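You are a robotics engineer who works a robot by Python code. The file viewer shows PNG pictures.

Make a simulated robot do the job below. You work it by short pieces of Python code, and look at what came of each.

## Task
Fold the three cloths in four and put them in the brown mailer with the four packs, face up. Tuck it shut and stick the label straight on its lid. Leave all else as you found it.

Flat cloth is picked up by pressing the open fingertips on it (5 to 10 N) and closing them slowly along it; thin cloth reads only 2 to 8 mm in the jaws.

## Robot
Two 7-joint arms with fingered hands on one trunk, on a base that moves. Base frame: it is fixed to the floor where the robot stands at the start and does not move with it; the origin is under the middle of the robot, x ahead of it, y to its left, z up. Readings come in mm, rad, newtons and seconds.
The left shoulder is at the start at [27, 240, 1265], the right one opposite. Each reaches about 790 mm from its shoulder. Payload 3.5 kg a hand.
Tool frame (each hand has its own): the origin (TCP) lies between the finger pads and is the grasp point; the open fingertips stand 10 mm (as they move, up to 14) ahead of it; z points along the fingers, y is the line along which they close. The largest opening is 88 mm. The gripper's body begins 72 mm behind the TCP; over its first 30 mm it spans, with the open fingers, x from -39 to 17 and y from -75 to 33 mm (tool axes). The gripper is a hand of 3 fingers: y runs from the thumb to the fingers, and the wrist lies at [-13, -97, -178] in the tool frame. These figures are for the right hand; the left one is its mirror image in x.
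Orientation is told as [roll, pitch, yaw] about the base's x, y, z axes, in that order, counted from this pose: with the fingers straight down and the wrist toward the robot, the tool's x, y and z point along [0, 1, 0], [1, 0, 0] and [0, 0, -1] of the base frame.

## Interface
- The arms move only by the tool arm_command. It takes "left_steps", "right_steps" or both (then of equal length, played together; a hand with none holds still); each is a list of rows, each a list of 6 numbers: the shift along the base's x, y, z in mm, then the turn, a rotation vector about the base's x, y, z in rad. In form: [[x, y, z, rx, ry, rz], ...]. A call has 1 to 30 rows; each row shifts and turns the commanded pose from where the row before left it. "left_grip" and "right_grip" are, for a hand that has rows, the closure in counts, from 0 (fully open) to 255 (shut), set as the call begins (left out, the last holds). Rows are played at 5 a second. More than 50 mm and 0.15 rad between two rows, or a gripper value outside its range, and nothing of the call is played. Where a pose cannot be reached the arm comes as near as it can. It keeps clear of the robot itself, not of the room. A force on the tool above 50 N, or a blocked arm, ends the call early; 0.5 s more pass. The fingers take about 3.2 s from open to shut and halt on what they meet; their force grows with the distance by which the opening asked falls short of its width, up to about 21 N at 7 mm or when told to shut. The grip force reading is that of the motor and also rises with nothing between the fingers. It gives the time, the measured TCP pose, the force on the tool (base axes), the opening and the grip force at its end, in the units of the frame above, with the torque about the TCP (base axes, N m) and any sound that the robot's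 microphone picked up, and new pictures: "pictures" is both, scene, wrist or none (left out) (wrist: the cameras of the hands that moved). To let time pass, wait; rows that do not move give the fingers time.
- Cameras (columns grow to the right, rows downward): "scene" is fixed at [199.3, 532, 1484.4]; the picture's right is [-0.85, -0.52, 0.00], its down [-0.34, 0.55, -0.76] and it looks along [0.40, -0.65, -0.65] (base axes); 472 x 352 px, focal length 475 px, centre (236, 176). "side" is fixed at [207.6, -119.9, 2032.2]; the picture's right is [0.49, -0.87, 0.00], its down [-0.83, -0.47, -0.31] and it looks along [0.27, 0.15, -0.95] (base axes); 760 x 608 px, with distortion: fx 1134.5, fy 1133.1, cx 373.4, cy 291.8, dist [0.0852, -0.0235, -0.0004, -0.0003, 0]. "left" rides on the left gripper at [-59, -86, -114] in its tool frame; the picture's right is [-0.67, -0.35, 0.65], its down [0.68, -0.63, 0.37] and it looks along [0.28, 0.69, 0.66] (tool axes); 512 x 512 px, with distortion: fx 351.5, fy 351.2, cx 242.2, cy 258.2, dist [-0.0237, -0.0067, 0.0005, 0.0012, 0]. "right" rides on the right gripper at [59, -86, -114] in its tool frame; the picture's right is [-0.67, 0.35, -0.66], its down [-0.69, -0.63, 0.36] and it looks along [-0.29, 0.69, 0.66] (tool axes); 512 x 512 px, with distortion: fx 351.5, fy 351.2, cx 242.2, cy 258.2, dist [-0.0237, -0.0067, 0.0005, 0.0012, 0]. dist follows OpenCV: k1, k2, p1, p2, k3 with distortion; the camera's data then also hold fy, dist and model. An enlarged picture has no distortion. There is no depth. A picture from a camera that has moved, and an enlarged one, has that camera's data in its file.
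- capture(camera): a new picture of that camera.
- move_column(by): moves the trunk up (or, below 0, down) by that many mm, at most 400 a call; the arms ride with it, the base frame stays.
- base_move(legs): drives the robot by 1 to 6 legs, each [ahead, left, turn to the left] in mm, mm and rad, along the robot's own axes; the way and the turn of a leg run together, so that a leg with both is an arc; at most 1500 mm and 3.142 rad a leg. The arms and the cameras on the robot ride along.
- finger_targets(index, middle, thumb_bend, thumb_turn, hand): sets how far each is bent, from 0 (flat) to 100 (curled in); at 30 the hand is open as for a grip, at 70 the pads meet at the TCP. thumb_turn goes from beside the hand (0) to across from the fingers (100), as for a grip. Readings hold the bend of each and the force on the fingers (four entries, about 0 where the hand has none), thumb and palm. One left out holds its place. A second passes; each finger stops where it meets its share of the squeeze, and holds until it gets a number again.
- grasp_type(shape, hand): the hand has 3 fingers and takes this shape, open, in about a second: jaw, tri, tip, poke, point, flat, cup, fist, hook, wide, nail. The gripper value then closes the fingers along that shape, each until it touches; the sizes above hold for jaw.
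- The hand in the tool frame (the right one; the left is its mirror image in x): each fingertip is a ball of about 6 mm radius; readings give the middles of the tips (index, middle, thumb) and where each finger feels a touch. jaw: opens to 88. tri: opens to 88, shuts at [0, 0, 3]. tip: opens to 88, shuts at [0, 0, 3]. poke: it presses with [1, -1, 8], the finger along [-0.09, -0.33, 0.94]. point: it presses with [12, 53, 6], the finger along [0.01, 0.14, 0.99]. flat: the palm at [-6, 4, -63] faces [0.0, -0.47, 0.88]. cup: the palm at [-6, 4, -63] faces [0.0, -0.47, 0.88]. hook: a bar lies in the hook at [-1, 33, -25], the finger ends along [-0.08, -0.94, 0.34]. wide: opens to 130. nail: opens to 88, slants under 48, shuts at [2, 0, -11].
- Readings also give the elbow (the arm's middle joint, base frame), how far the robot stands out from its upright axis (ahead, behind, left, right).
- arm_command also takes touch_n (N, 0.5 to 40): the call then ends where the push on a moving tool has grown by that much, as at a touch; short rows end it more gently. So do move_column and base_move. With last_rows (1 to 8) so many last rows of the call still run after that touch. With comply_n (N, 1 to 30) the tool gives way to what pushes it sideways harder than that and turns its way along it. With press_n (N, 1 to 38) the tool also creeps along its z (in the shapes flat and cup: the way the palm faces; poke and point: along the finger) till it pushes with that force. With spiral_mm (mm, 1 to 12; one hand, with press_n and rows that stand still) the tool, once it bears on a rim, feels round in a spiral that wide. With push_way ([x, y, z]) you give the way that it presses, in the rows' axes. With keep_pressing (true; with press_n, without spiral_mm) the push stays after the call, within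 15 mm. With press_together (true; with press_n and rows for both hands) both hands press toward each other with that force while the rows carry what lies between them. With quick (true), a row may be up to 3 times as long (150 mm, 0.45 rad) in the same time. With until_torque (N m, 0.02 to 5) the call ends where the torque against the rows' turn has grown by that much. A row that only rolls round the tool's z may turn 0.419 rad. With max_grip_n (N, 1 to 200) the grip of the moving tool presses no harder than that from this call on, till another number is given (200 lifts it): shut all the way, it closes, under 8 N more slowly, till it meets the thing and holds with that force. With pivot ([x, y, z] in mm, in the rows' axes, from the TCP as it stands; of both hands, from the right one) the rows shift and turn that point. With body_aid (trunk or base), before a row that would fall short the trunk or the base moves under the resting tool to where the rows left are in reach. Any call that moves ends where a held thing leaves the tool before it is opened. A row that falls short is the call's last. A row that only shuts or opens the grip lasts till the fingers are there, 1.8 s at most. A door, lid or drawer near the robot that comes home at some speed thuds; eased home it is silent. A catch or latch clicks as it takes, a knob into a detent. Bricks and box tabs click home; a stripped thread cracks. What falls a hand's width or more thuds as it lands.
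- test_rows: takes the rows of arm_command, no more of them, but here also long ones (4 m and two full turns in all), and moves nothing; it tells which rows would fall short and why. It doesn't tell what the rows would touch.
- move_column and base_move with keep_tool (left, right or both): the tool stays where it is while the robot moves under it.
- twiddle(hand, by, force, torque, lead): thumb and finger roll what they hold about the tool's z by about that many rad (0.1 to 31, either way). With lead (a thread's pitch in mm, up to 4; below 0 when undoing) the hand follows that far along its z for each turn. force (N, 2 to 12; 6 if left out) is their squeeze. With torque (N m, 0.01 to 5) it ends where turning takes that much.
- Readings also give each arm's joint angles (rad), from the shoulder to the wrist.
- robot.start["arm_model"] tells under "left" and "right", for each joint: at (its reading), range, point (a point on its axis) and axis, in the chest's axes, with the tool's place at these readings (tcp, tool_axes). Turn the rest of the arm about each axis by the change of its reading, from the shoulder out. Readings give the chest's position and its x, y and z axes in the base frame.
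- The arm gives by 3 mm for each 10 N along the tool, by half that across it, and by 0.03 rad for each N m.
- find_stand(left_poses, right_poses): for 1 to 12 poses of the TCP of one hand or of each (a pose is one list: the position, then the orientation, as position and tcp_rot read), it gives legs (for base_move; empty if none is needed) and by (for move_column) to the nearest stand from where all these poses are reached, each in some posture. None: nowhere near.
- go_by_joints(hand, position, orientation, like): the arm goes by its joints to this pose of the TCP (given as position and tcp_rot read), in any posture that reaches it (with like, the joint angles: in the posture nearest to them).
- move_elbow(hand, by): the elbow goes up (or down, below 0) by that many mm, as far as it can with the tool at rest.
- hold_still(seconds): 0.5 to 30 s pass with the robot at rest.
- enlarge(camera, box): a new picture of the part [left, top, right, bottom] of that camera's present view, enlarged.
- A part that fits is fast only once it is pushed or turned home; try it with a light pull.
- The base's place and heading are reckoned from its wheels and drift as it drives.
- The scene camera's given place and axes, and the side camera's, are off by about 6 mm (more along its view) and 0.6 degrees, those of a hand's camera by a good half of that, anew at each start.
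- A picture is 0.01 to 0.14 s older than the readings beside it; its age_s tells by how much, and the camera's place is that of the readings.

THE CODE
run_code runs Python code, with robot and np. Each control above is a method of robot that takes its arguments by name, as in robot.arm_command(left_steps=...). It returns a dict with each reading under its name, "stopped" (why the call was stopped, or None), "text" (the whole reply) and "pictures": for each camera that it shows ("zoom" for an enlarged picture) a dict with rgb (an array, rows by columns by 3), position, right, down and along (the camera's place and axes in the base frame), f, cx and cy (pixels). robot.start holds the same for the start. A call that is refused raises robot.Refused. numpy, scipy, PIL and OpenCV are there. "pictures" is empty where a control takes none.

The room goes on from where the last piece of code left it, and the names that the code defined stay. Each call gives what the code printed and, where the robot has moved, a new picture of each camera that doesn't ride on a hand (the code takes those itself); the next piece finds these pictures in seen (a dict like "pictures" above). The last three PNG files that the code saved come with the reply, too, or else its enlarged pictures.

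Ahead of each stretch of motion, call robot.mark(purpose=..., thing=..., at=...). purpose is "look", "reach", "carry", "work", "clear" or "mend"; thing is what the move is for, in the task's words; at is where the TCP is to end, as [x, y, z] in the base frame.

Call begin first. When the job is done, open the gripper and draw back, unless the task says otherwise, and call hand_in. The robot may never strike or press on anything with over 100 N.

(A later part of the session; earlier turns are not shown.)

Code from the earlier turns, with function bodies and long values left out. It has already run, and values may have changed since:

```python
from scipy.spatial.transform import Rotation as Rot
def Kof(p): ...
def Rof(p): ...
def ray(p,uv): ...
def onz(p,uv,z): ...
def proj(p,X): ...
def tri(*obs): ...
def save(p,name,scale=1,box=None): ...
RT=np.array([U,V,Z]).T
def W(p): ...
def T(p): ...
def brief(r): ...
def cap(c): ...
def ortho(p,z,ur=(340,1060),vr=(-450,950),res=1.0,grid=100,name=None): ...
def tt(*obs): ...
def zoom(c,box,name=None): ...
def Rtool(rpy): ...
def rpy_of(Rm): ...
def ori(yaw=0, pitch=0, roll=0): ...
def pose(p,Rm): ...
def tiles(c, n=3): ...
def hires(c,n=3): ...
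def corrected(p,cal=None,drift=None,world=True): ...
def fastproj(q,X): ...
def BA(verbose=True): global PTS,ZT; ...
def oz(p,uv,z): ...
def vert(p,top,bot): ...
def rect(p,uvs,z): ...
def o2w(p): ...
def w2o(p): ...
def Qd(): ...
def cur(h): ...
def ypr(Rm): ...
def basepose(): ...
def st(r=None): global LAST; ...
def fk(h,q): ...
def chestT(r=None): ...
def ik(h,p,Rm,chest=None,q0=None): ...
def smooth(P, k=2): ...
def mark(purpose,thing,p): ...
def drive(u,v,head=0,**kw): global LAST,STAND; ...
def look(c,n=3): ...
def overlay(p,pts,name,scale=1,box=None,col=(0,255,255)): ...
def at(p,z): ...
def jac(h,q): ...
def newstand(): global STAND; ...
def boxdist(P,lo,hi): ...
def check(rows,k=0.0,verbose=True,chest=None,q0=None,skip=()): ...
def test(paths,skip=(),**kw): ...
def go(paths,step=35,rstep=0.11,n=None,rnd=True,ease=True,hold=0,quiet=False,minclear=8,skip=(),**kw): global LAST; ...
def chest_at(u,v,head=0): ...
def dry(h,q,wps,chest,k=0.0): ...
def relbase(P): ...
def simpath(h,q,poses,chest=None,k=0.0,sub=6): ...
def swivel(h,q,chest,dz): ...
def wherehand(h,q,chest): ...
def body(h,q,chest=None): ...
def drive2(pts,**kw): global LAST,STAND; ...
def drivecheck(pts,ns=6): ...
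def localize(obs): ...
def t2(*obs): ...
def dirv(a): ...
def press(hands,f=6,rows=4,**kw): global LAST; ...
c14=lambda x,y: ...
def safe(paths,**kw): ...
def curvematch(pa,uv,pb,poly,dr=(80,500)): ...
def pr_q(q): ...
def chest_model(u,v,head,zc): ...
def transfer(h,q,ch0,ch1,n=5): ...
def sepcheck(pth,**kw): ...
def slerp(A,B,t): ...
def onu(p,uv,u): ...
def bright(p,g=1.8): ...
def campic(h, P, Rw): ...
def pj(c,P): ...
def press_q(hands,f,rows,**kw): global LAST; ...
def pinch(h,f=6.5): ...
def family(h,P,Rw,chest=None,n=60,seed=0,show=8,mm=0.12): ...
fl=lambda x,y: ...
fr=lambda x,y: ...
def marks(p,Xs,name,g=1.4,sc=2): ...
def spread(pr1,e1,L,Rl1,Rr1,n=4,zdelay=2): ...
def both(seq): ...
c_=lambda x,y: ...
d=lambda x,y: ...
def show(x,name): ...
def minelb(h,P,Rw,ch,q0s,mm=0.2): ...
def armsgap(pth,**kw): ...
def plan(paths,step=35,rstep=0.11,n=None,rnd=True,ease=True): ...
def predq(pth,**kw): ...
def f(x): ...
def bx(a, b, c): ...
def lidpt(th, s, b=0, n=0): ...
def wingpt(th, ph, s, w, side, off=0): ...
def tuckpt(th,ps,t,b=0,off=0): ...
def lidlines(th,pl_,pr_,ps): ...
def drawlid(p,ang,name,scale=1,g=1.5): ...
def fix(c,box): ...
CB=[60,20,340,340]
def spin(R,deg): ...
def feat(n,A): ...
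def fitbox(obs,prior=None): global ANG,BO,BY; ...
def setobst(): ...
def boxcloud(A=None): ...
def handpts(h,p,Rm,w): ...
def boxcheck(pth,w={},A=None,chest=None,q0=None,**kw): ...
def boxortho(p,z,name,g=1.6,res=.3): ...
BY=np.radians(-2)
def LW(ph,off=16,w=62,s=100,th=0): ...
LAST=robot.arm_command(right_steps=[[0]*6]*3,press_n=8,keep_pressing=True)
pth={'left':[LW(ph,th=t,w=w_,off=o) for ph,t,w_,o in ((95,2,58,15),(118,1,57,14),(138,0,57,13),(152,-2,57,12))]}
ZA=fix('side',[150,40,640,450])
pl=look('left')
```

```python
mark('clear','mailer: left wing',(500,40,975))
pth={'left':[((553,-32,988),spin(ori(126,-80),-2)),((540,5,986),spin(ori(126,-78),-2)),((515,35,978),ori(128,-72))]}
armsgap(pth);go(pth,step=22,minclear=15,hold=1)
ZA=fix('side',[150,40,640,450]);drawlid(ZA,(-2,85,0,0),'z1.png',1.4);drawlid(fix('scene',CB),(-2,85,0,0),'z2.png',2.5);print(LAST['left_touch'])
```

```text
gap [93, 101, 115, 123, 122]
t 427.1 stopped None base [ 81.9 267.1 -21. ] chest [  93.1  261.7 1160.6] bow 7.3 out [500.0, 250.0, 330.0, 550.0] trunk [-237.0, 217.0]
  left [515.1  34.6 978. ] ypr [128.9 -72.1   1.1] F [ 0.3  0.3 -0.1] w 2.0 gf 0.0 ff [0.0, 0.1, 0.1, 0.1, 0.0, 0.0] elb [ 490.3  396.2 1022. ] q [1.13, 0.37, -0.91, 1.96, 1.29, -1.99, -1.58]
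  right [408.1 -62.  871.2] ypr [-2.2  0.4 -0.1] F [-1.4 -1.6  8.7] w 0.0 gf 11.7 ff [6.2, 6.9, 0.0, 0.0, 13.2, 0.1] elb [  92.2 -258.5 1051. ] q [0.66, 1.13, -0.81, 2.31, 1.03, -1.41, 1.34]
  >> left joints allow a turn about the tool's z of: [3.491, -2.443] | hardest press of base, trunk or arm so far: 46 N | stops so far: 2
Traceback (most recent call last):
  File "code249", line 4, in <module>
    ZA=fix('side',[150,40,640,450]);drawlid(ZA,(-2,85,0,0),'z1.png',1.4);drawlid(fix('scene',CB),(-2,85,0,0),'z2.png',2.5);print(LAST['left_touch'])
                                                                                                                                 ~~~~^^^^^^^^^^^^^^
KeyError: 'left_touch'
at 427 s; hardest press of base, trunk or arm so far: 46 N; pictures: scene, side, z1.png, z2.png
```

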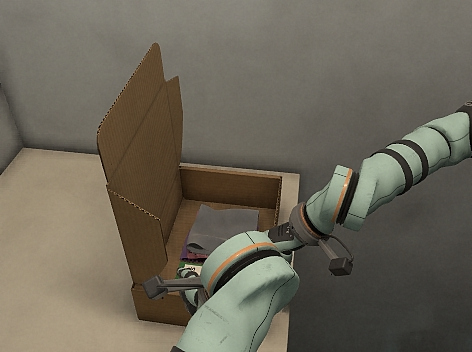

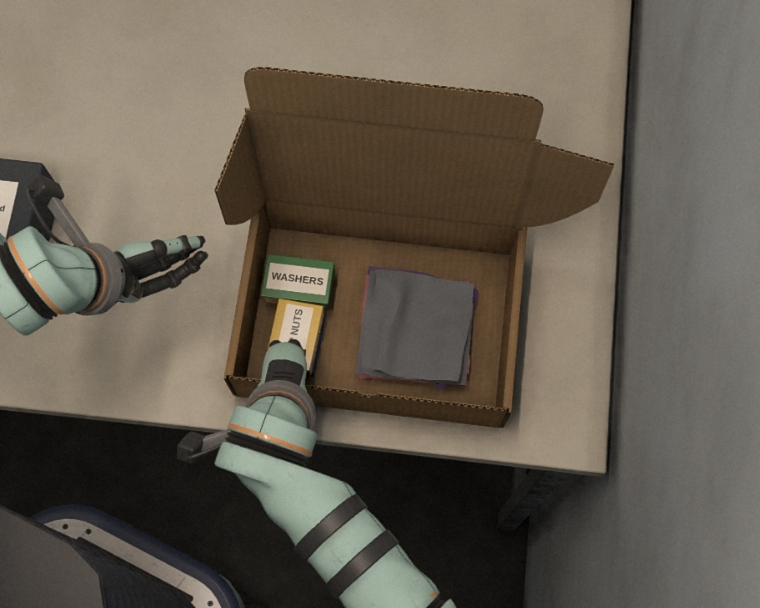

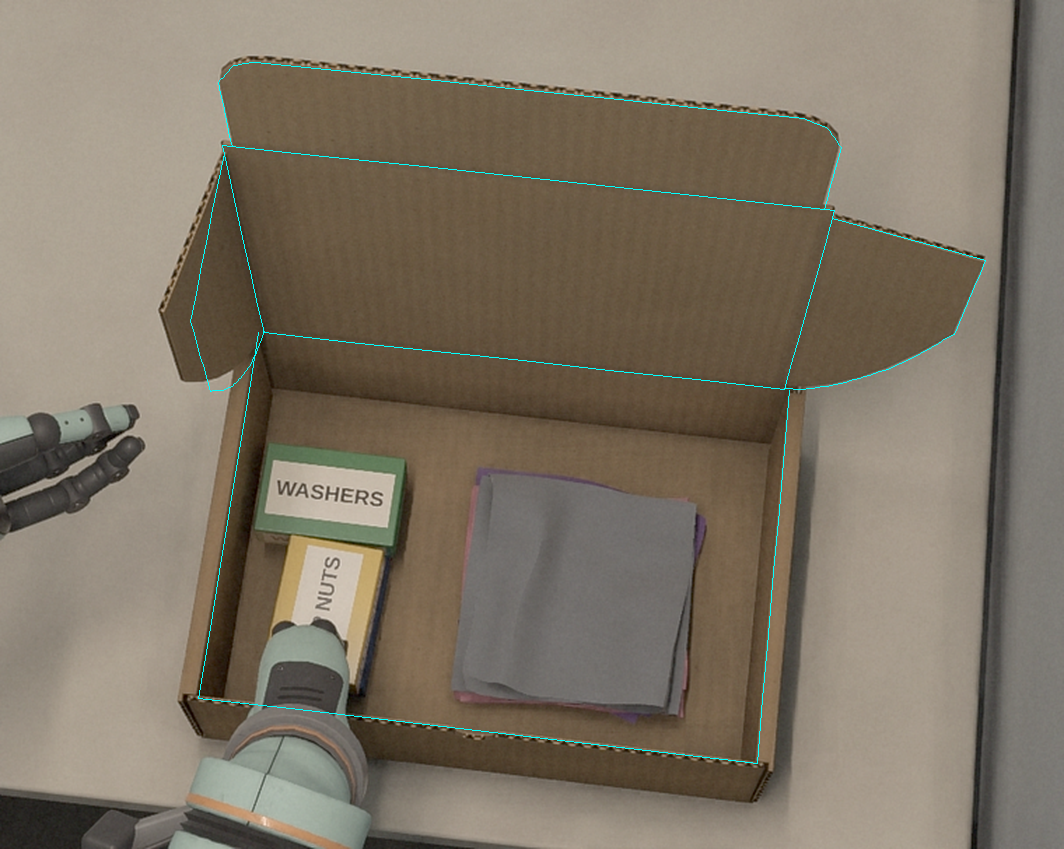

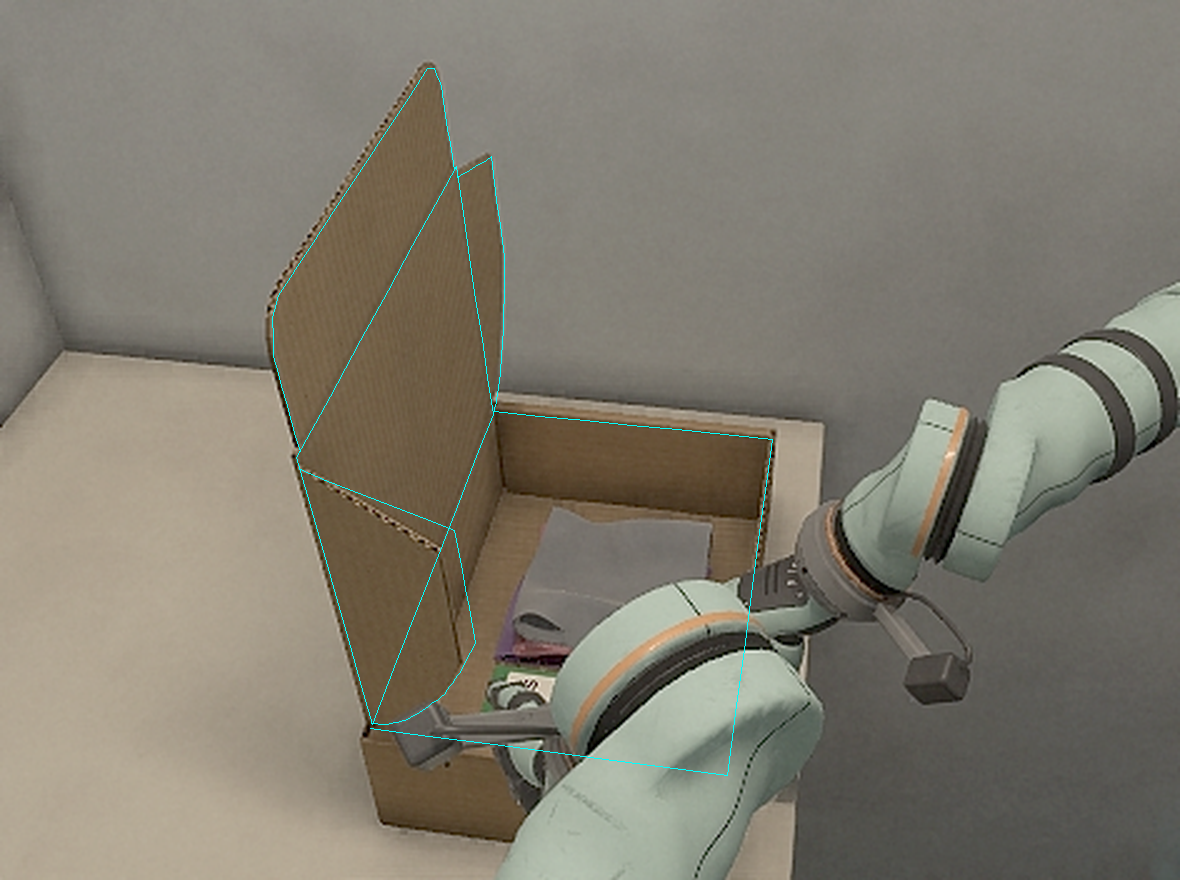

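```python
ANG=np.array([-2.3,73,0,0])
def LW2(ph,th,off,w=62,s=92): return (wingpt(th,ph,s,w,1,off)+[0,3,0],ori(118+ph*.16,-78))
PW=[LW2(76,-2,18),LW2(100,-2,14),LW2(125,-4,13),LW2(148,-7,12),LW2(165,-9,11)]
pth={'left':PW};test(pth);armsgap(pth);boxcheck(pth,A=(-9,165,0,0));Q_=predq(pth)
def LF(ps,b=55,lag=25,obl=30,t=20,th=-3):
    R_=Rot.from_euler('z',BY).as_matrix()@ori(180,-(ps+lag+th));R_=R_@Rot.from_euler('y',np.radians(obl)).as_matrix()
    return (tuckpt(th,ps,t,b,1.5),R_)
for obl in [30,-30]:
    print(obl,np.round(T(LF(40,obl=obl)[1][:,2]),2))
for obl in [20,35]:
    sg=1 if T(LF(40,obl=30)[1][:,2])[1]<0 else -1
    q=dry('left',Q_['left'],[((520,-30,1040),ori(150,-75)),((530,-60,1130),LF(35,obl=sg*obl)[1])]+[LF(ps,obl=sg*obl) for ps in (35,60,85,110)],chestT());print(np.round(q,2))
```

```text
6 rows: every row is in reach
  chk left {} elbow end [ 459.4  291.7 1058.8] err 0.0 limits {}
gap [127, 128, 98, 80, 80, 86]
  box left 6 {'panel': (13, 'tip', 5), 'wL': (1, 'tip', 5)}
30 [ 0.8 -0.5 -0.4]
-30 [ 0.8  0.5 -0.4]
  left {} elbows [[445.0, 281.0, 1048.0], [429.0, 229.0, 1143.0], [397.0, 204.0, 1214.0], [427.0, 228.0, 1133.0], [432.0, 241.0, 1103.0], [424.0, 239.0, 1087.0]] err 0.2 lim {}
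[ 1.5 -0.1 -1.3  0.9  0.2 -1.7 -1.1]
  left {} elbows [[445.0, 281.0, 1048.0], [450.0, 255.0, 1112.0], [442.0, 240.0, 1151.0], [449.0, 259.0, 1099.0], [455.0, 277.0, 1074.0], [456.0, 283.0, 1065.0]] err 0.1 lim {}
[ 1.4  0.1 -1.2  1.2  0.1 -1.5 -1.5]
at 427 s; hardest press of base, trunk or arm so far: 46 N; pictures: scene, side
```

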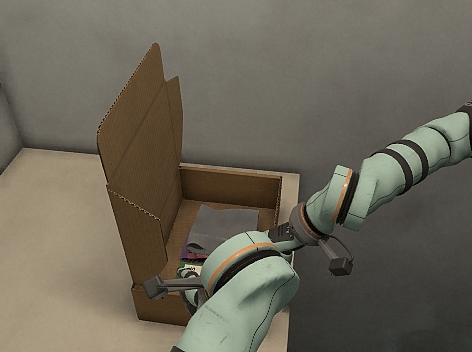

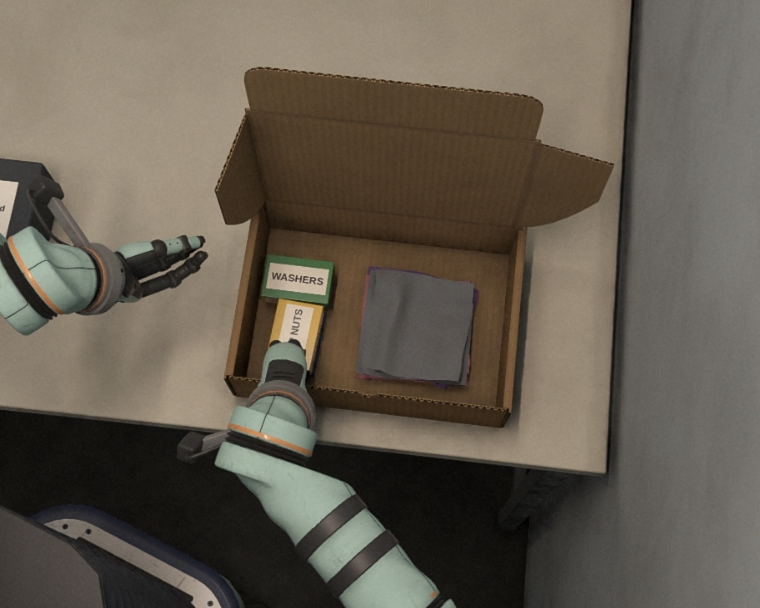

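```python
mark('work','mailer: crease the left wing harder',PW[-1][0])
go({'left':PW},step=17,minclear=15,hold=2)
ZA=fix('side',[150,20,640,430]);drawlid(ZA,(-9,165,0,0),'z1.png',1.4);drawlid(fix('scene',CB),(-9,165,0,0),'z2.png',2.5);print(LAST.get('left_touch'))
```

```text
t 430.0 stopped None base [ 81.9 267.1 -21. ] chest [  92.9  261.3 1160.6] bow 7.3 out [620.0, 250.0, 310.0, 560.0] trunk [-237.0, 217.0]
  left [597.9 -69.2 983.1] ypr [144.6 -77.9  -0.1] F [-1.7  3.1  0.4] w 1.7 gf 0.1 ff [1.9, 0.0, 0.0, 0.0, 0.1, 0.1] elb [ 461.9  293.1 1063. ] q [1.35, 0.07, -0.92, 1.26, 0.97, -1.71, -1.61]
  right [408.1 -62.1 871.2] ypr [-2.2  0.4 -0.1] F [-0.4 -1.4  8.4] w 0.0 gf 12.0 ff [6.7, 7.3, 0.1, 0.0, 13.0, 0.1] elb [  92.2 -258.5 1051. ] q [0.66, 1.13, -0.81, 2.31, 1.03, -1.41, 1.34]
  >> left joints allow a turn about the tool's z of: [1.047, -2.793] | hardest press of base, trunk or arm so far: 46 N | stops so far: 2
[[-8.0, 6.9, 10.1], None, None]
at 430 s; hardest press of base, trunk or arm so far: 46 N; pictures: scene, side, z1.png, z2.png
```

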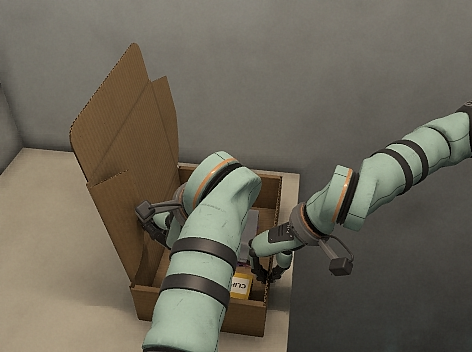

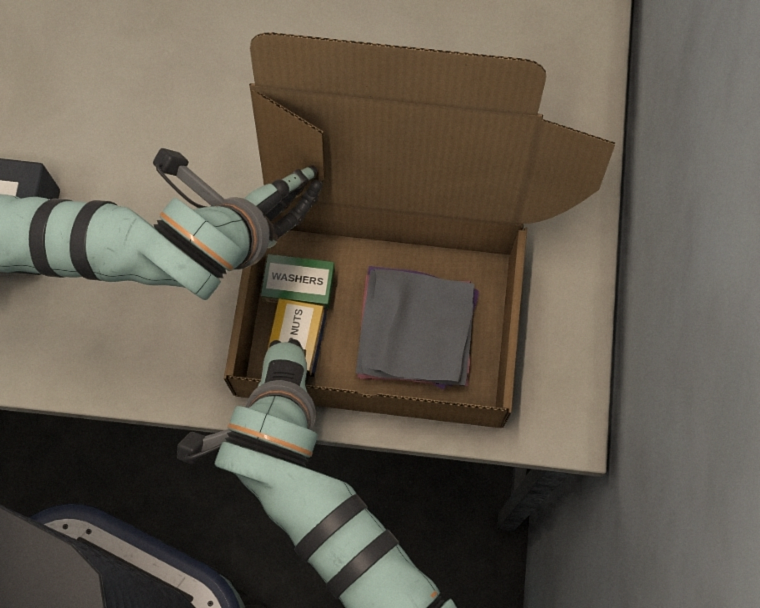

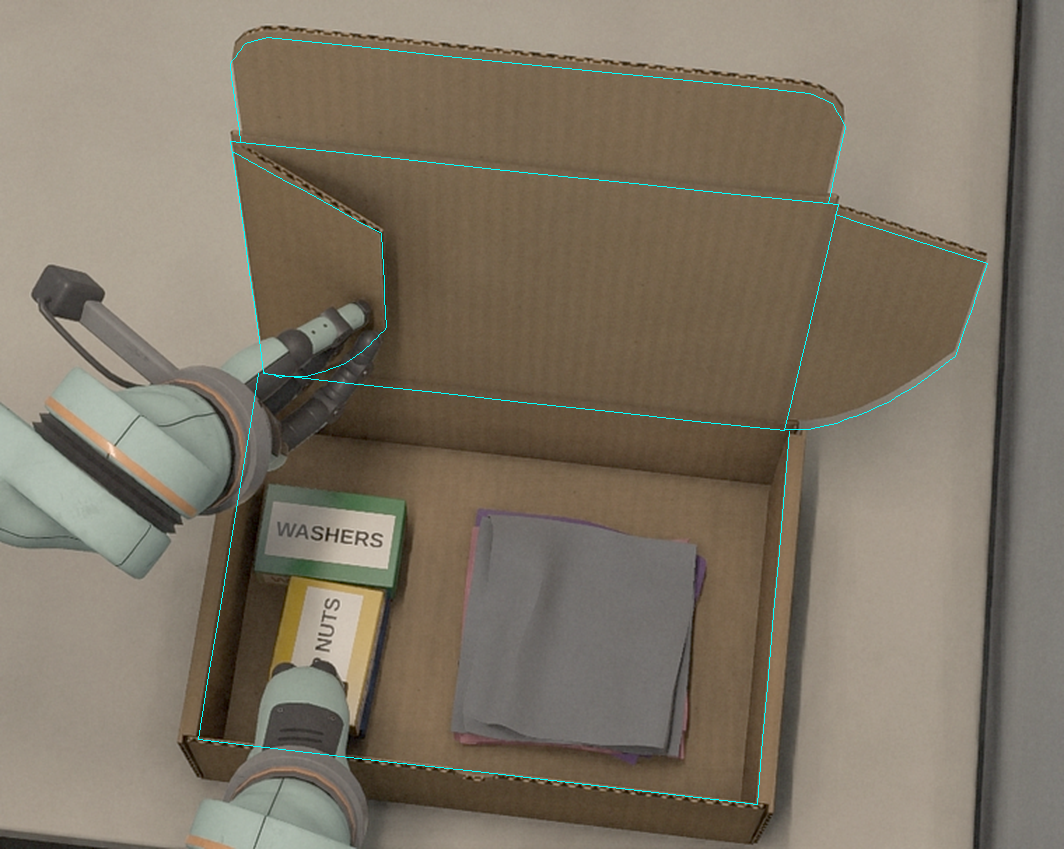

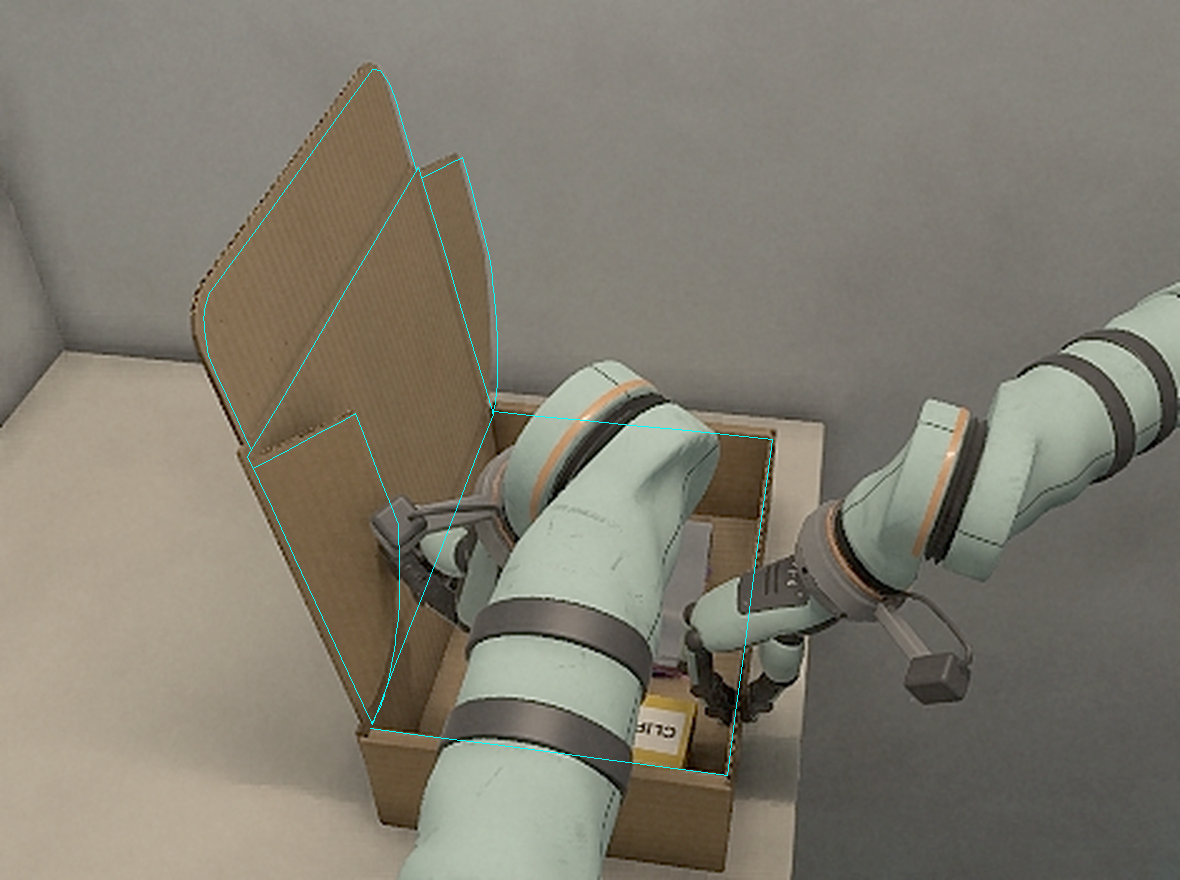

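```python
def LF(ps,b=50,lag=20,obl=28,t=37,th=-3):
    R_=Rot.from_euler('z',BY).as_matrix()@ori(180,-(ps+lag+th));R_=R_@Rot.from_euler('y',np.radians(obl)).as_matrix()
    return (tuckpt(th,ps,t,b,1.5),R_)
def posegap(h,q,pose,w,A):
    C=boxcloud(A);best={}
    for P,rad,nm in body(h,q)+handpts(h,pose[0],pose[1],w):
        for on,X in C.items():
            d=np.linalg.norm(X-P,axis=1).min()-rad-1.5
            if d<best.get(on,(1e9,))[0]: best[on]=(round(float(d)),nm)
    o='right' if h=='left' else 'left'
    ga=min((round(np.linalg.norm(a[0]-b[0])-a[1]-b[1]),a[2],b[2]) for a in body(h,q) for b in body(o,LAST[o+'_joint angles']))
    return {a:b for a,b in best.items() if b[0]<35},ga
R0_=LF(33)[1];P0=tuckpt(-4,0,38,50,0)
pth={'left':[LW2(140,-6,15),LW2(110,-4,16),LW2(84,-4,20,w=66),((505,-5,1030),ori(135,-75)),((520,-50,1120),slerp(ori(135,-75),R0_,.7)),(P0+[-12,0,38],R0_),(P0,R0_)]}
test(pth);armsgap(pth);boxcheck(pth,{'left':62},A=(-4,85,0,0));Q_=predq(pth);q=Q_['left']
print('start',posegap('left',q,(P0,R0_),62,(-4,85,0,0)))
for ps in (33,55,75,95,110,120):
    o=simpath('left',q,[LF(ps)]);q=o[-1][0];print(ps,round(o[-1][2],1),np.round(o[-1][1][5]),posegap('left',q,LF(ps),2,(-3,85,0,ps)))
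```

```text
14 rows: left hand would fall short: row 13 (row 13: the arm would meet the robot's body; short by 24.0 mm and 0.017 rad; no clear posture reaches the last pose from here; it does with the base 100.0 mm ahead and 0.0 to the left; it does with the tool turned by [0.0, -0.506, 0.157] rad about the base axes; with body_aid the robot looks for a place from which the rows are in reach)
left fingertips at the last pose, as now bent (base frame): [[612.0, 149.0, 1115.0], [611.0, 135.0, 1119.0], [619.0, 148.0, 1129.0]]
  chk left {} elbow end [ 408.3  215.9 1235.6] err 11.7 limits {}
gap [80, 83, 107, 116, 109, 108, 108, 113, 125, 146, 173, 201, 209, 207]
  box left 14 {'panel': (12, 'tip', 13), 'tuck': (3, 'tip2', 13), 'wL': (-2, 'ttip', 2)}
start ({'panel': (12, 'tip'), 'tuck': (3, 'tip2')}, (208, 'palm', 'fore'))
33 0.2 [ 542.  -29. 1298.] ({'panel': (23, 'tip'), 'tuck': (-1, 'tip')}, (191, 'palm', 'fore'))
55 0.0 [ 468.  -27. 1253.] ({'panel': (23, 'tip'), 'tuck': (-1, 'tip')}, (154, 'palm', 'wrist'))
75 0.0 [ 420.  -26. 1190.] ({'panel': (22, 'tip'), 'tuck': (-1, 'tip')}, (89, 'fore', 'fore'))
95 0.0 [ 397.  -25. 1115.] ({'panel': (22, 'tip'), 'tuck': (-1, 'tip')}, (23, 'fore', 'fore'))
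110 0.3 [ 397.  -25. 1056.] ({'panel': (19, 'tip'), 'tuck': (-1, 'tip'), 'wL': (33, 'palm')}, (0, 'fore', 'wrist'))
120 0.2 [ 406.  -26. 1018.] ({'panel': (15, 'dip'), 'tuck': (-1, 'tip'), 'wL': (31, 'palm')}, (-10, 'fore', 'palm'))
at 430 s; hardest press of base, trunk or arm so far: 46 N; pictures: scene, side
```

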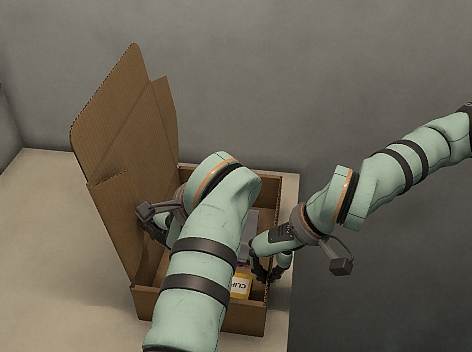

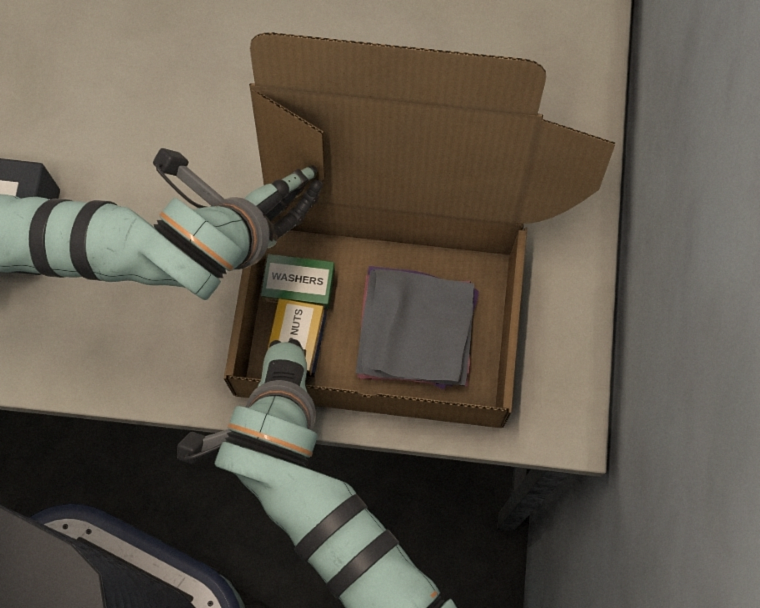

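```python
RP=ori(148,-55);PP=bx(-201.5,50,0)+[15,-9,15]
def RW(ph,yaw,pit,s=150,w=55,th=-4,roll=0): return (wingpt(th,ph,s,w,-1,1.5),ori(yaw,pit,roll))
def RF(ph,yaw,pit,s,op,w=60,th=-4,off=13,roll=0):
    R_=ori(yaw,pit,roll);return (wingpt(th,ph,s,w,-1,off)-RT.T@R_@[-1.5,op/2+6.5,3],R_)
pl_=[LW2(140,-6,15),LW2(110,-4,16),LW2(84,-4,20,w=66),((495,5,975),ori(135,-68))]
Q_=predq({'left':pl_});q=dry('left',Q_['left'],[(PP+[0,25,35],RP),(PP,RP)],chestT());print(np.round(q,2));print(posegap('left',q,(PP,RP),1,(-4,85,0,0)))
print(robot.test_rows(**plan({'left':pl_+[(PP+[0,25,35],RP),(PP,RP)]}))['text'][:300])
W0=RW(0,-10,12,roll=-10)
pr_=[((410,-65,925),ori(-2,0)),((470,-200,1020),ori(-6,10)),((560,-330,1100),W0[1]),(W0[0]+[-5,0,45],W0[1]),W0]
test({'right':pr_});boxcheck({'right':pr_},{'right':40},A=(-4,85,0,0));q=predq({'right':pr_})['right']
for ph,pose,op in [(0,W0,40),(25,RW(25,-30,10,roll=-5),2),(50,RW(50,-50,8),2),(50,RF(50,-48,8,147,50,w=55,off=9.5),50),(70,RF(70,-30,22,138,50),50),(90,RF(90,-12,38,125,50,off=15),50),(115,RF(115,0,52,105,50,off=14),50),(140,RF(140,6,60,95,50,th=-7,off=11),50),(165,RF(165,10,62,92,50,th=-10,off=10),50)]:
    o=simpath('right',q,[pose]);q=o[-1][0];J=o[-1][1];th=-4 if ph<130 else (-7 if ph<150 else -10)
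    print(ph,np.round(pose[0]),round(o[-1][2],1),'elb',np.round(J[3]),'wr',np.round(J[5]),posegap('right',q,pose,op,(th,85,ph,0))[0])
```

```text
left {} elbows [[400.0, 230.0, 1063.0], [376.0, 214.0, 1064.0]] err 0.3 lim {2: np.float64(0.1)}
[ 1.4 -0.3 -1.   1.   1.3 -1.9 -1.3]
({'walls': (0, 'dip')}, (-50, 'wrist', 'wrist'))
left hand would fall short: row 9, 10, 11 (row 9: the arm would meet the other arm; short by 26.0 mm and 0.087 rad; no clear posture reaches the last pose from here; it does with the base -71.0 mm ahead and -71.0 to the left; it does with the tool turned by [-0.297, 0.052, -0.436] rad about the base
15 rows: every row is in reach
  chk right {'wallR': (53, 'wrist')} elbow end [ 215.7 -237.9 1129.8] err 0.3 limits {}
  chk arms 55 ('wrist', 'palm')
  box right 15 {'panel': (30, 'palm', 14), 'tuck': (25, 'palm', 14), 'wR': (16, 'tip', 13), 'walls': (19, 'ttip', 0)}
0 [ 615. -346. 1038.] 0.0 elb [ 216. -238. 1130.] wr [ 489. -305. 1191.] {'panel': (30, 'palm'), 'tuck': (25, 'palm'), 'wR': (16, 'ttip')}
25 [ 592. -341. 1039.] 0.0 elb [ 206. -244. 1133.] wr [ 484. -275. 1198.] {'tuck': (34, 'palm'), 'wR': (0, 'ttip')}
50 [ 573. -326. 1041.] 0.3 elb [ 207. -243. 1133.] wr [ 486. -242. 1203.] {'wR': (0, 'ttip')}
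50 [ 558. -308. 1036.] 0.0 elb [ 190. -252. 1129.] wr [ 468. -227. 1198.] {'wR': (1, 'dip')}
70 [ 536. -306. 1020.] 0.0 elb [ 111. -274. 1114.] wr [ 394. -238. 1149.] {'wR': (0, 'dip')}
90 [ 527. -297. 1000.] 0.0 elb [  56. -275. 1091.] wr [ 343. -271. 1080.] {'wR': (-7, 'pip')}
115 [ 530. -275.  974.] 0.0 elb [  46. -254. 1030.] wr [ 330. -288. 1007.] {'wR': (0, 'tip')}
140 [ 552. -251.  962.] 0.2 elb [  71. -236.  999.] wr [ 352. -285.  967.] {'wR': (2, 'tip'), 'walls': (30, 'cam')}
165 [ 580. -236.  957.] 0.1 elb [ 103. -231.  998.] wr [ 382. -284.  954.] {'panel': (17, 'tip'), 'wR': (3, 'tip'), 'walls': (18, 'cam')}
at 430 s; hardest press of base, trunk or arm so far: 46 N; pictures: scene, side
```

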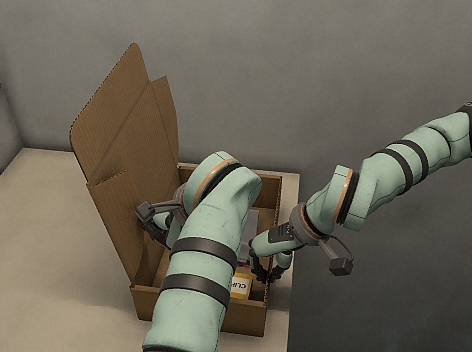

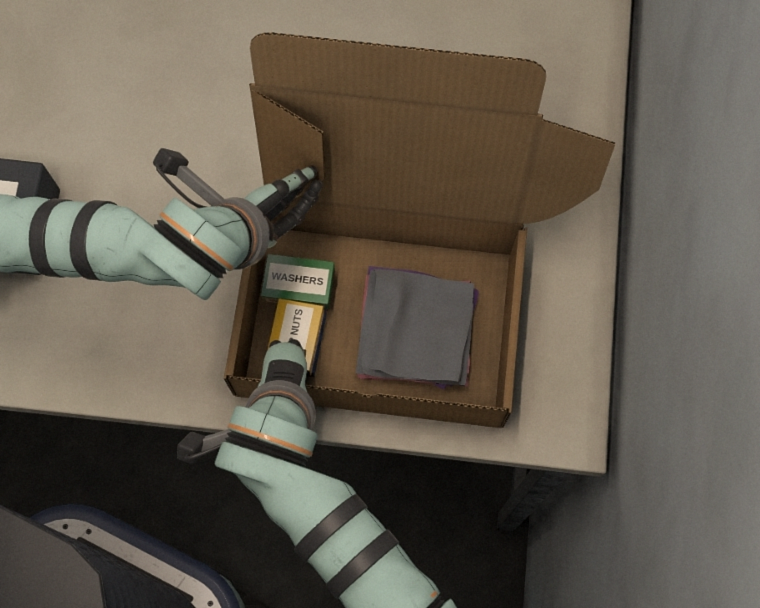

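```python
RP=ori(130,-55);PP=bx(-201.5,75,0)+[12,-14,15]
mark('reach','mailer: right wing of the lid',W0[0])
pr0,Rr0=cur('right')
pth={'left':[LW2(140,-6,15),LW2(110,-4,16),LW2(84,-4,20,w=66),((505,30,978),ori(132,-70))],'right':[(pr0+[0,0,.5*i],Rr0) for i in range(1,5)]}
go(pth,step=17,minclear=15,right_grip=140,left_grip=255)
ZA=fix('side',[150,20,640,430]);drawlid(ZA,(-4,85,0,0),'z1.png',1.4)
pth={'left':[((495,28,975),ori(132,-68)),((470,10,965),ori(131,-62)),((440,-45,945),RP),(PP+[0,5,22],RP)],'right':[((410,-70,925),ori(-2,0)),((470,-200,1020),ori(-6,10)),((560,-325,1100),W0[1]),(W0[0]+[-5,0,48],W0[1])]}
test(pth);armsgap(pth);boxcheck(pth,A=(-4,85,0,0))
```

```text
t 433.1 stopped None base [ 81.9 267.1 -21. ] chest [  93.9  260.7 1160. ] bow 7.4 out [490.0, 250.0, 320.0, 560.0] trunk [-237.0, 217.0]
  left [505.4  30.1 977.6] ypr [131.2 -70.2  -0.6] F [ 1.2  1.  -0.3] w 0.0 gf 2.5 ff [0.1, 0.0, 0.0, 0.1, 0.1, 0.0] elb [ 498.   381.1 1045. ] q [1.22, 0.36, -0.99, 1.94, 1.36, -2.04, -1.4]
  right [408.4 -62.8 869.5] ypr [-2.3  0.2  0. ] F [ 0.4 -2.3 -2. ] w 38.9 gf 0.0 ff [0.0, 0.0, 0.0, 0.0, 0.0, 0.1] elb [  92.2 -258.5 1050. ] q [0.66, 1.13, -0.81, 2.31, 1.03, -1.41, 1.34]
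  >> left joints allow a turn about the tool's z of: [2.967, -2.443] | right joints allow a turn about the tool's z of: [0.873, -3.665] | hardest press of base, trunk or arm so far: 46 N | stops so far: 2
14 rows: every row is in reach
  chk left {} elbow end [ 427.3  252.5 1060.4] err 0.3 limits {}
  chk right {'wallR': (53, 'wrist')} elbow end [ 217.3 -240.7 1152.3] err 0.1 limits {}
gap [98, 85, 86, 93, 105, 118, 132, 142, 151, 161, 171, 185, 155, 137]
  box left 14 {'walls': (21, 'dip', 13)}
  box right 14 {'panel': (34, 'tip', 11), 'tuck': (28, 'pip', 11), 'wR': (21, 'tip', 12), 'walls': (19, 'ttip', 0)}
at 433 s; hardest press of base, trunk or arm so far: 46 N; pictures: scene, side, z1.png
```

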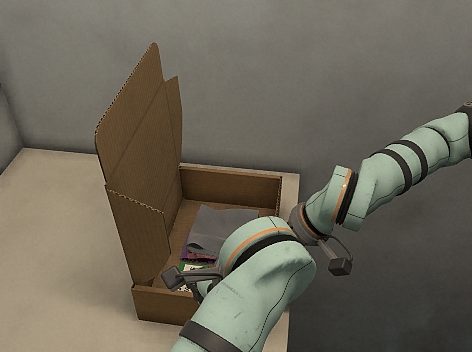

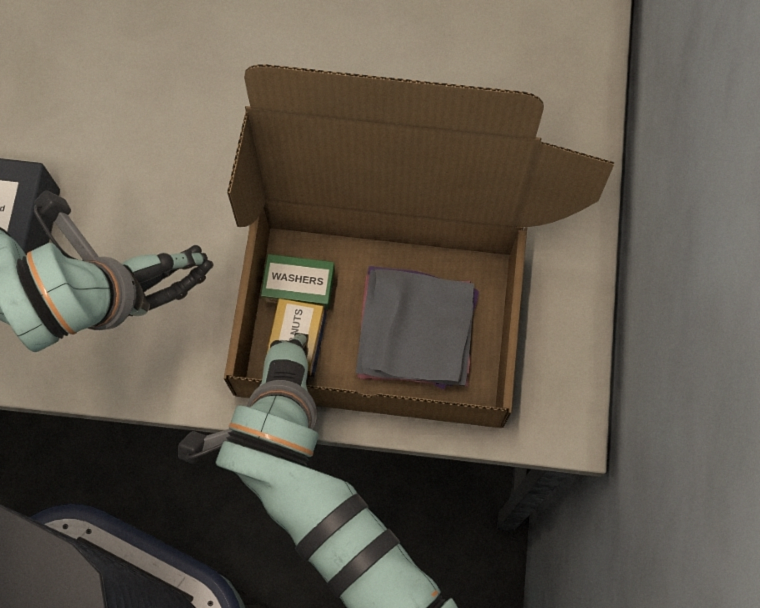

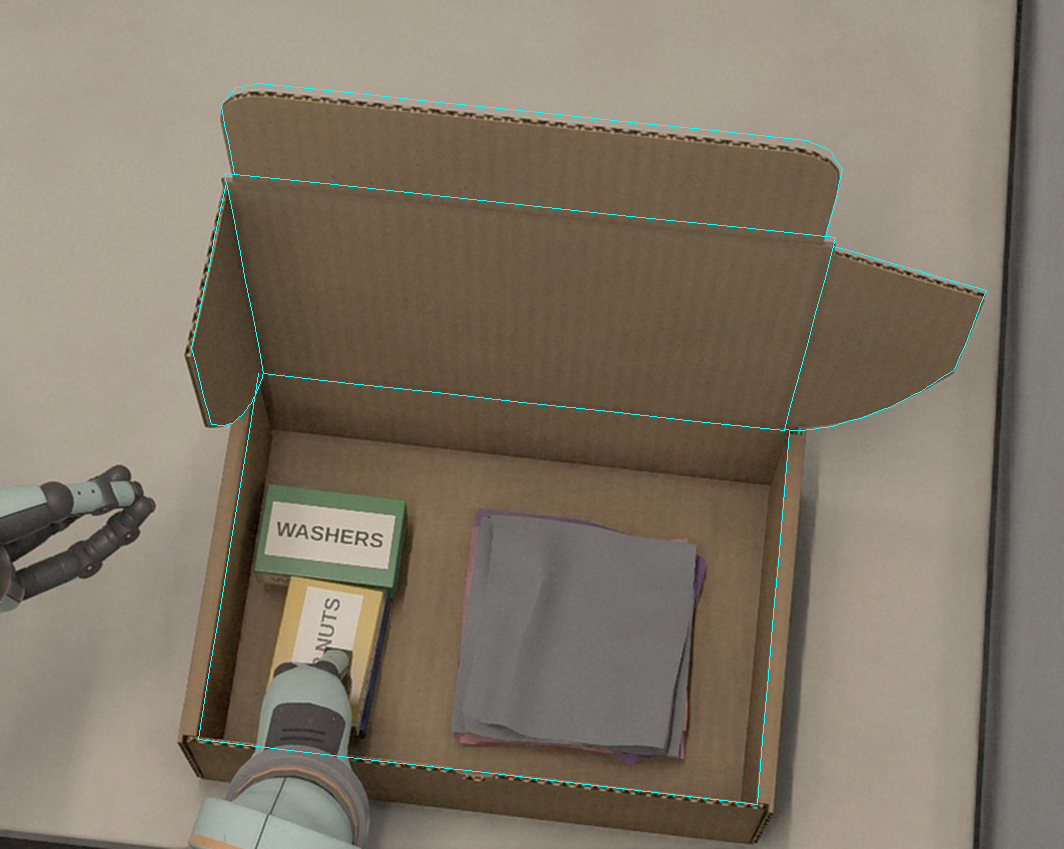

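```python
ANG=np.array([-3.3,84,0,0])
go(pth,step=32,minclear=25)
pr=look('right');drawlid(pr,ANG,'r.png',.67);pl=look('left');drawlid(pl,ANG,'l.png',.67)
drawlid(fix('scene',CB),ANG,'z2.png',2.5)
```

```text
t 436.8 stopped None base [ 81.9 267.1 -21. ] chest [  93.9  259.8 1161. ] bow 7.4 out [760.0, 250.0, 310.0, 500.0] trunk [-237.0, 217.0]
  left [419.6 -82.1 924.8] ypr [130.5 -55.    0. ] F [-0.   1.   1.4] w 0.0 gf 3.4 ff [0.1, 0.0, 0.1, 0.0, 0.0, 0.0] elb [ 434.4  253.7 1078. ] q [1.44, -0.06, -1.13, 1.34, 1.51, -1.91, -1.44]
  right [ 609.9 -345.6 1085.3] ypr [ -9.8  11.7 -10.2] F [ 0.2 -1.3 -1.7] w 38.9 gf 0.2 ff [0.0, 0.0, 0.0, 0.1, 0.0, 0.0] elb [ 214.2 -239.4 1155. ] q [1.31, 1.01, -0.64, 1.07, 1.41, -1.25, 0.37]
  >> left joints allow a turn about the tool's z of: [0.698, -2.094] | right joints allow a turn about the tool's z of: [1.571, -0.698] | hardest press of base, trunk or arm so far: 46 N | stops so far: 2
at 437 s; hardest press of base, trunk or arm so far: 46 N; pictures: scene, side, r.png, l.png, z2.png
```

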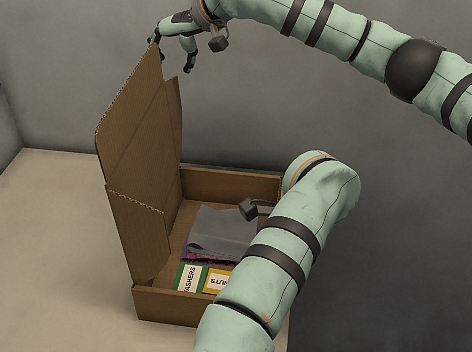

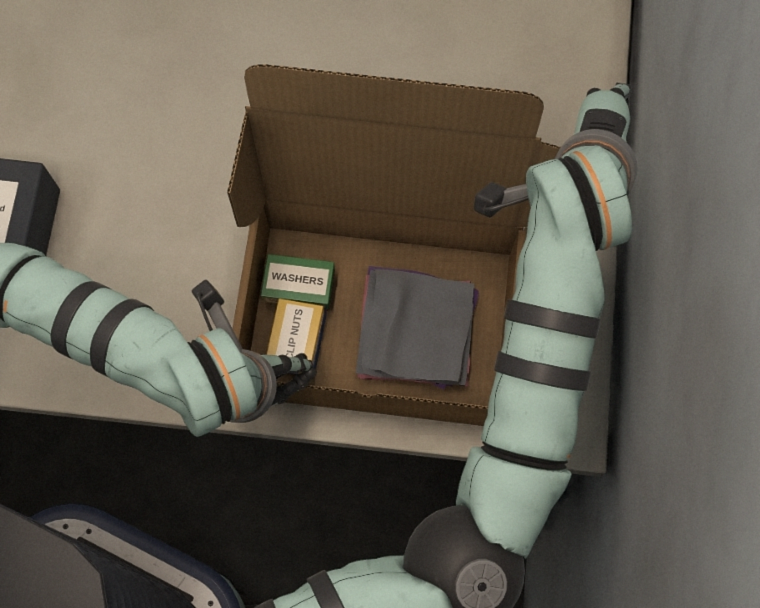

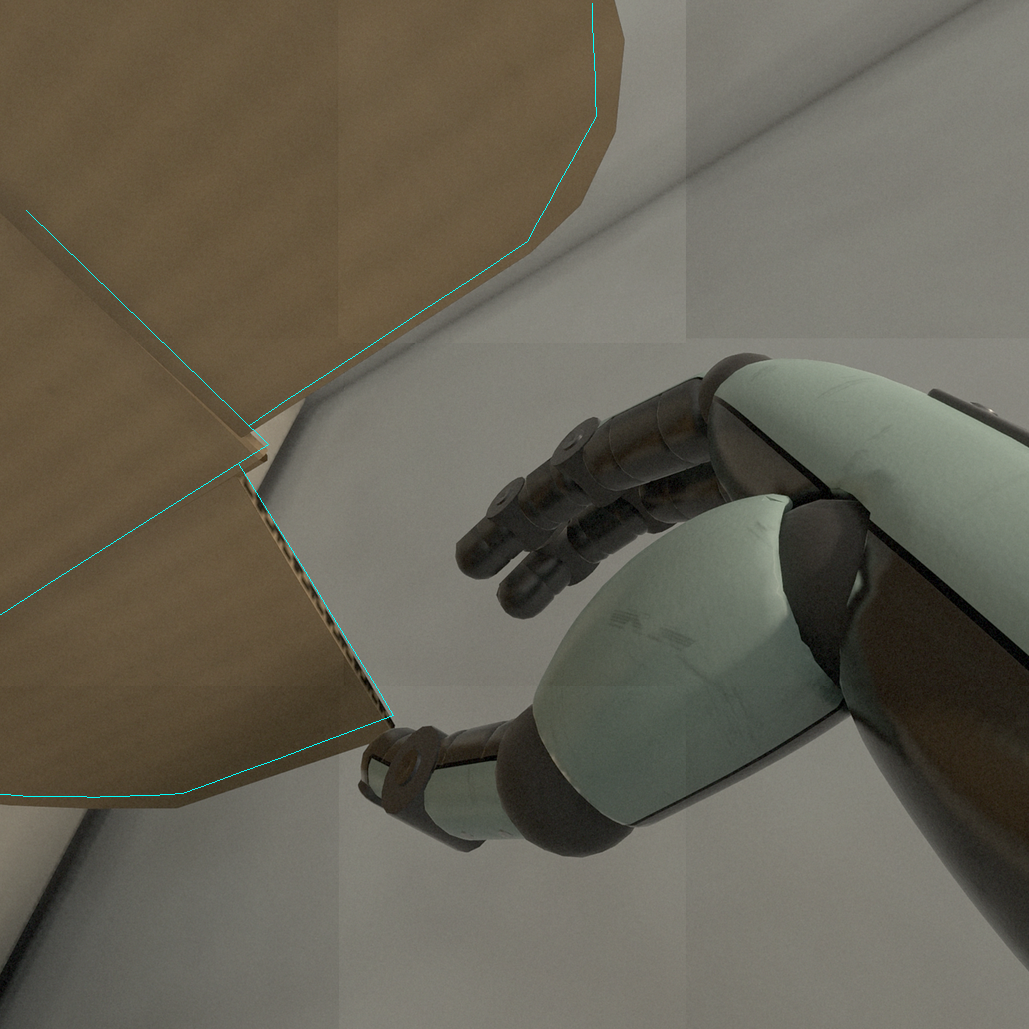

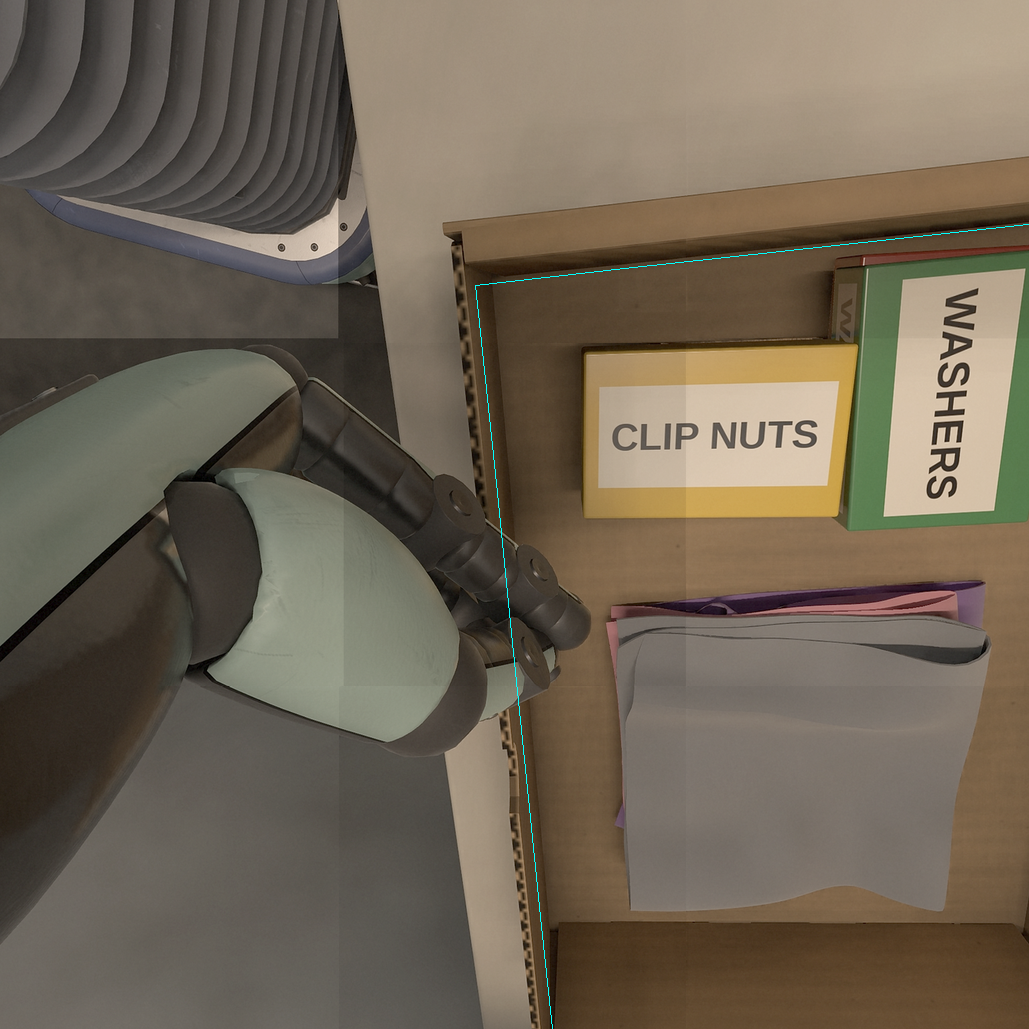

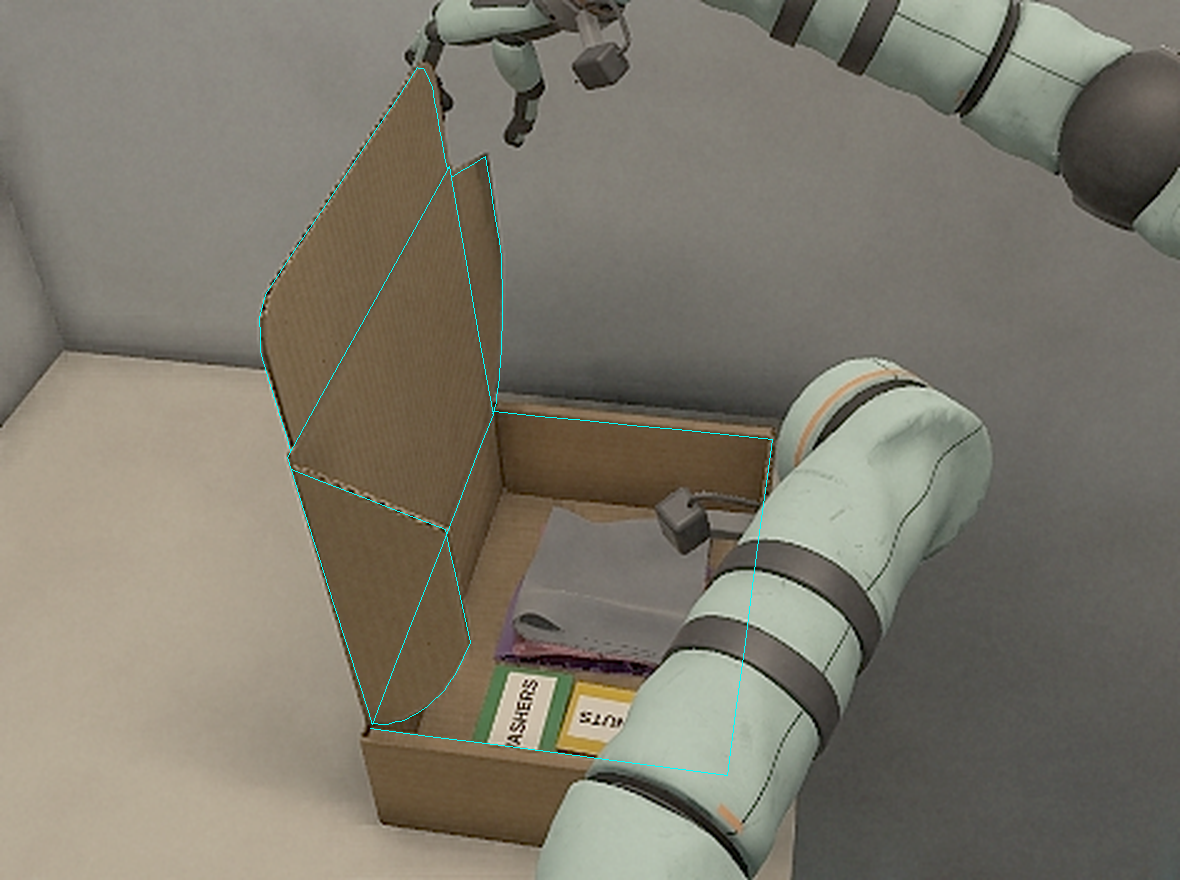

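```python
W0=RW(0,-10,12,roll=-10,th=-3.3,s=148,w=56)
go({'left':[(PP+[-2,0,3],RP)],'right':[W0]},step=14,minclear=25,quiet=True)
LAST=robot.arm_command(left_steps=[[0]*6]*5,press_n=11,push_way=[0,0,-1],keep_pressing=True);st();print(LAST.get('left_touch'),LAST.get('right_touch'))
pr=look('right');drawlid(pr,ANG,'r.png',.67);pl=look('left');drawlid(pl,ANG,'l.png',.67)
```

```text
t 440.2 stopped None base [ 81.9 267.1 -21. ] chest [  93.4  260.2 1160.4] bow 7.4 out [760.0, 250.0, 310.0, 500.0] trunk [-237.0, 217.0]
  left [417.7 -86.4 896.9] ypr [130.1 -54.9   0.2] F [-1.4  1.   6. ] w 0.0 gf 3.1 ff [0.0, 5.9, 0.0, 0.0, 0.1, 0.0] elb [ 437.4  250.3 1094. ] q [1.52, -0.05, -1.28, 1.29, 1.53, -1.7, -1.49]
  right [ 613.  -346.3 1036.4] ypr [-10.4  12.1  -9.9] F [ 1.2  0.1 -0.8] w 38.9 gf 0.1 ff [0.1, 0.0, 0.0, 0.0, 0.2, 0.1] elb [ 211.1 -239.2 1131. ] q [1.22, 0.99, -0.65, 1.08, 1.34, -1.14, 0.36]
  >> left joints allow a turn about the tool's z of: [0.524, -2.094] | hardest press of base, trunk or arm so far: 46 N | stops so far: 2
[None, [8.3, 14.8, 0.1], None] None
at 440 s; hardest press of base, trunk or arm so far: 46 N; pictures: scene, side, r.png, l.png
```

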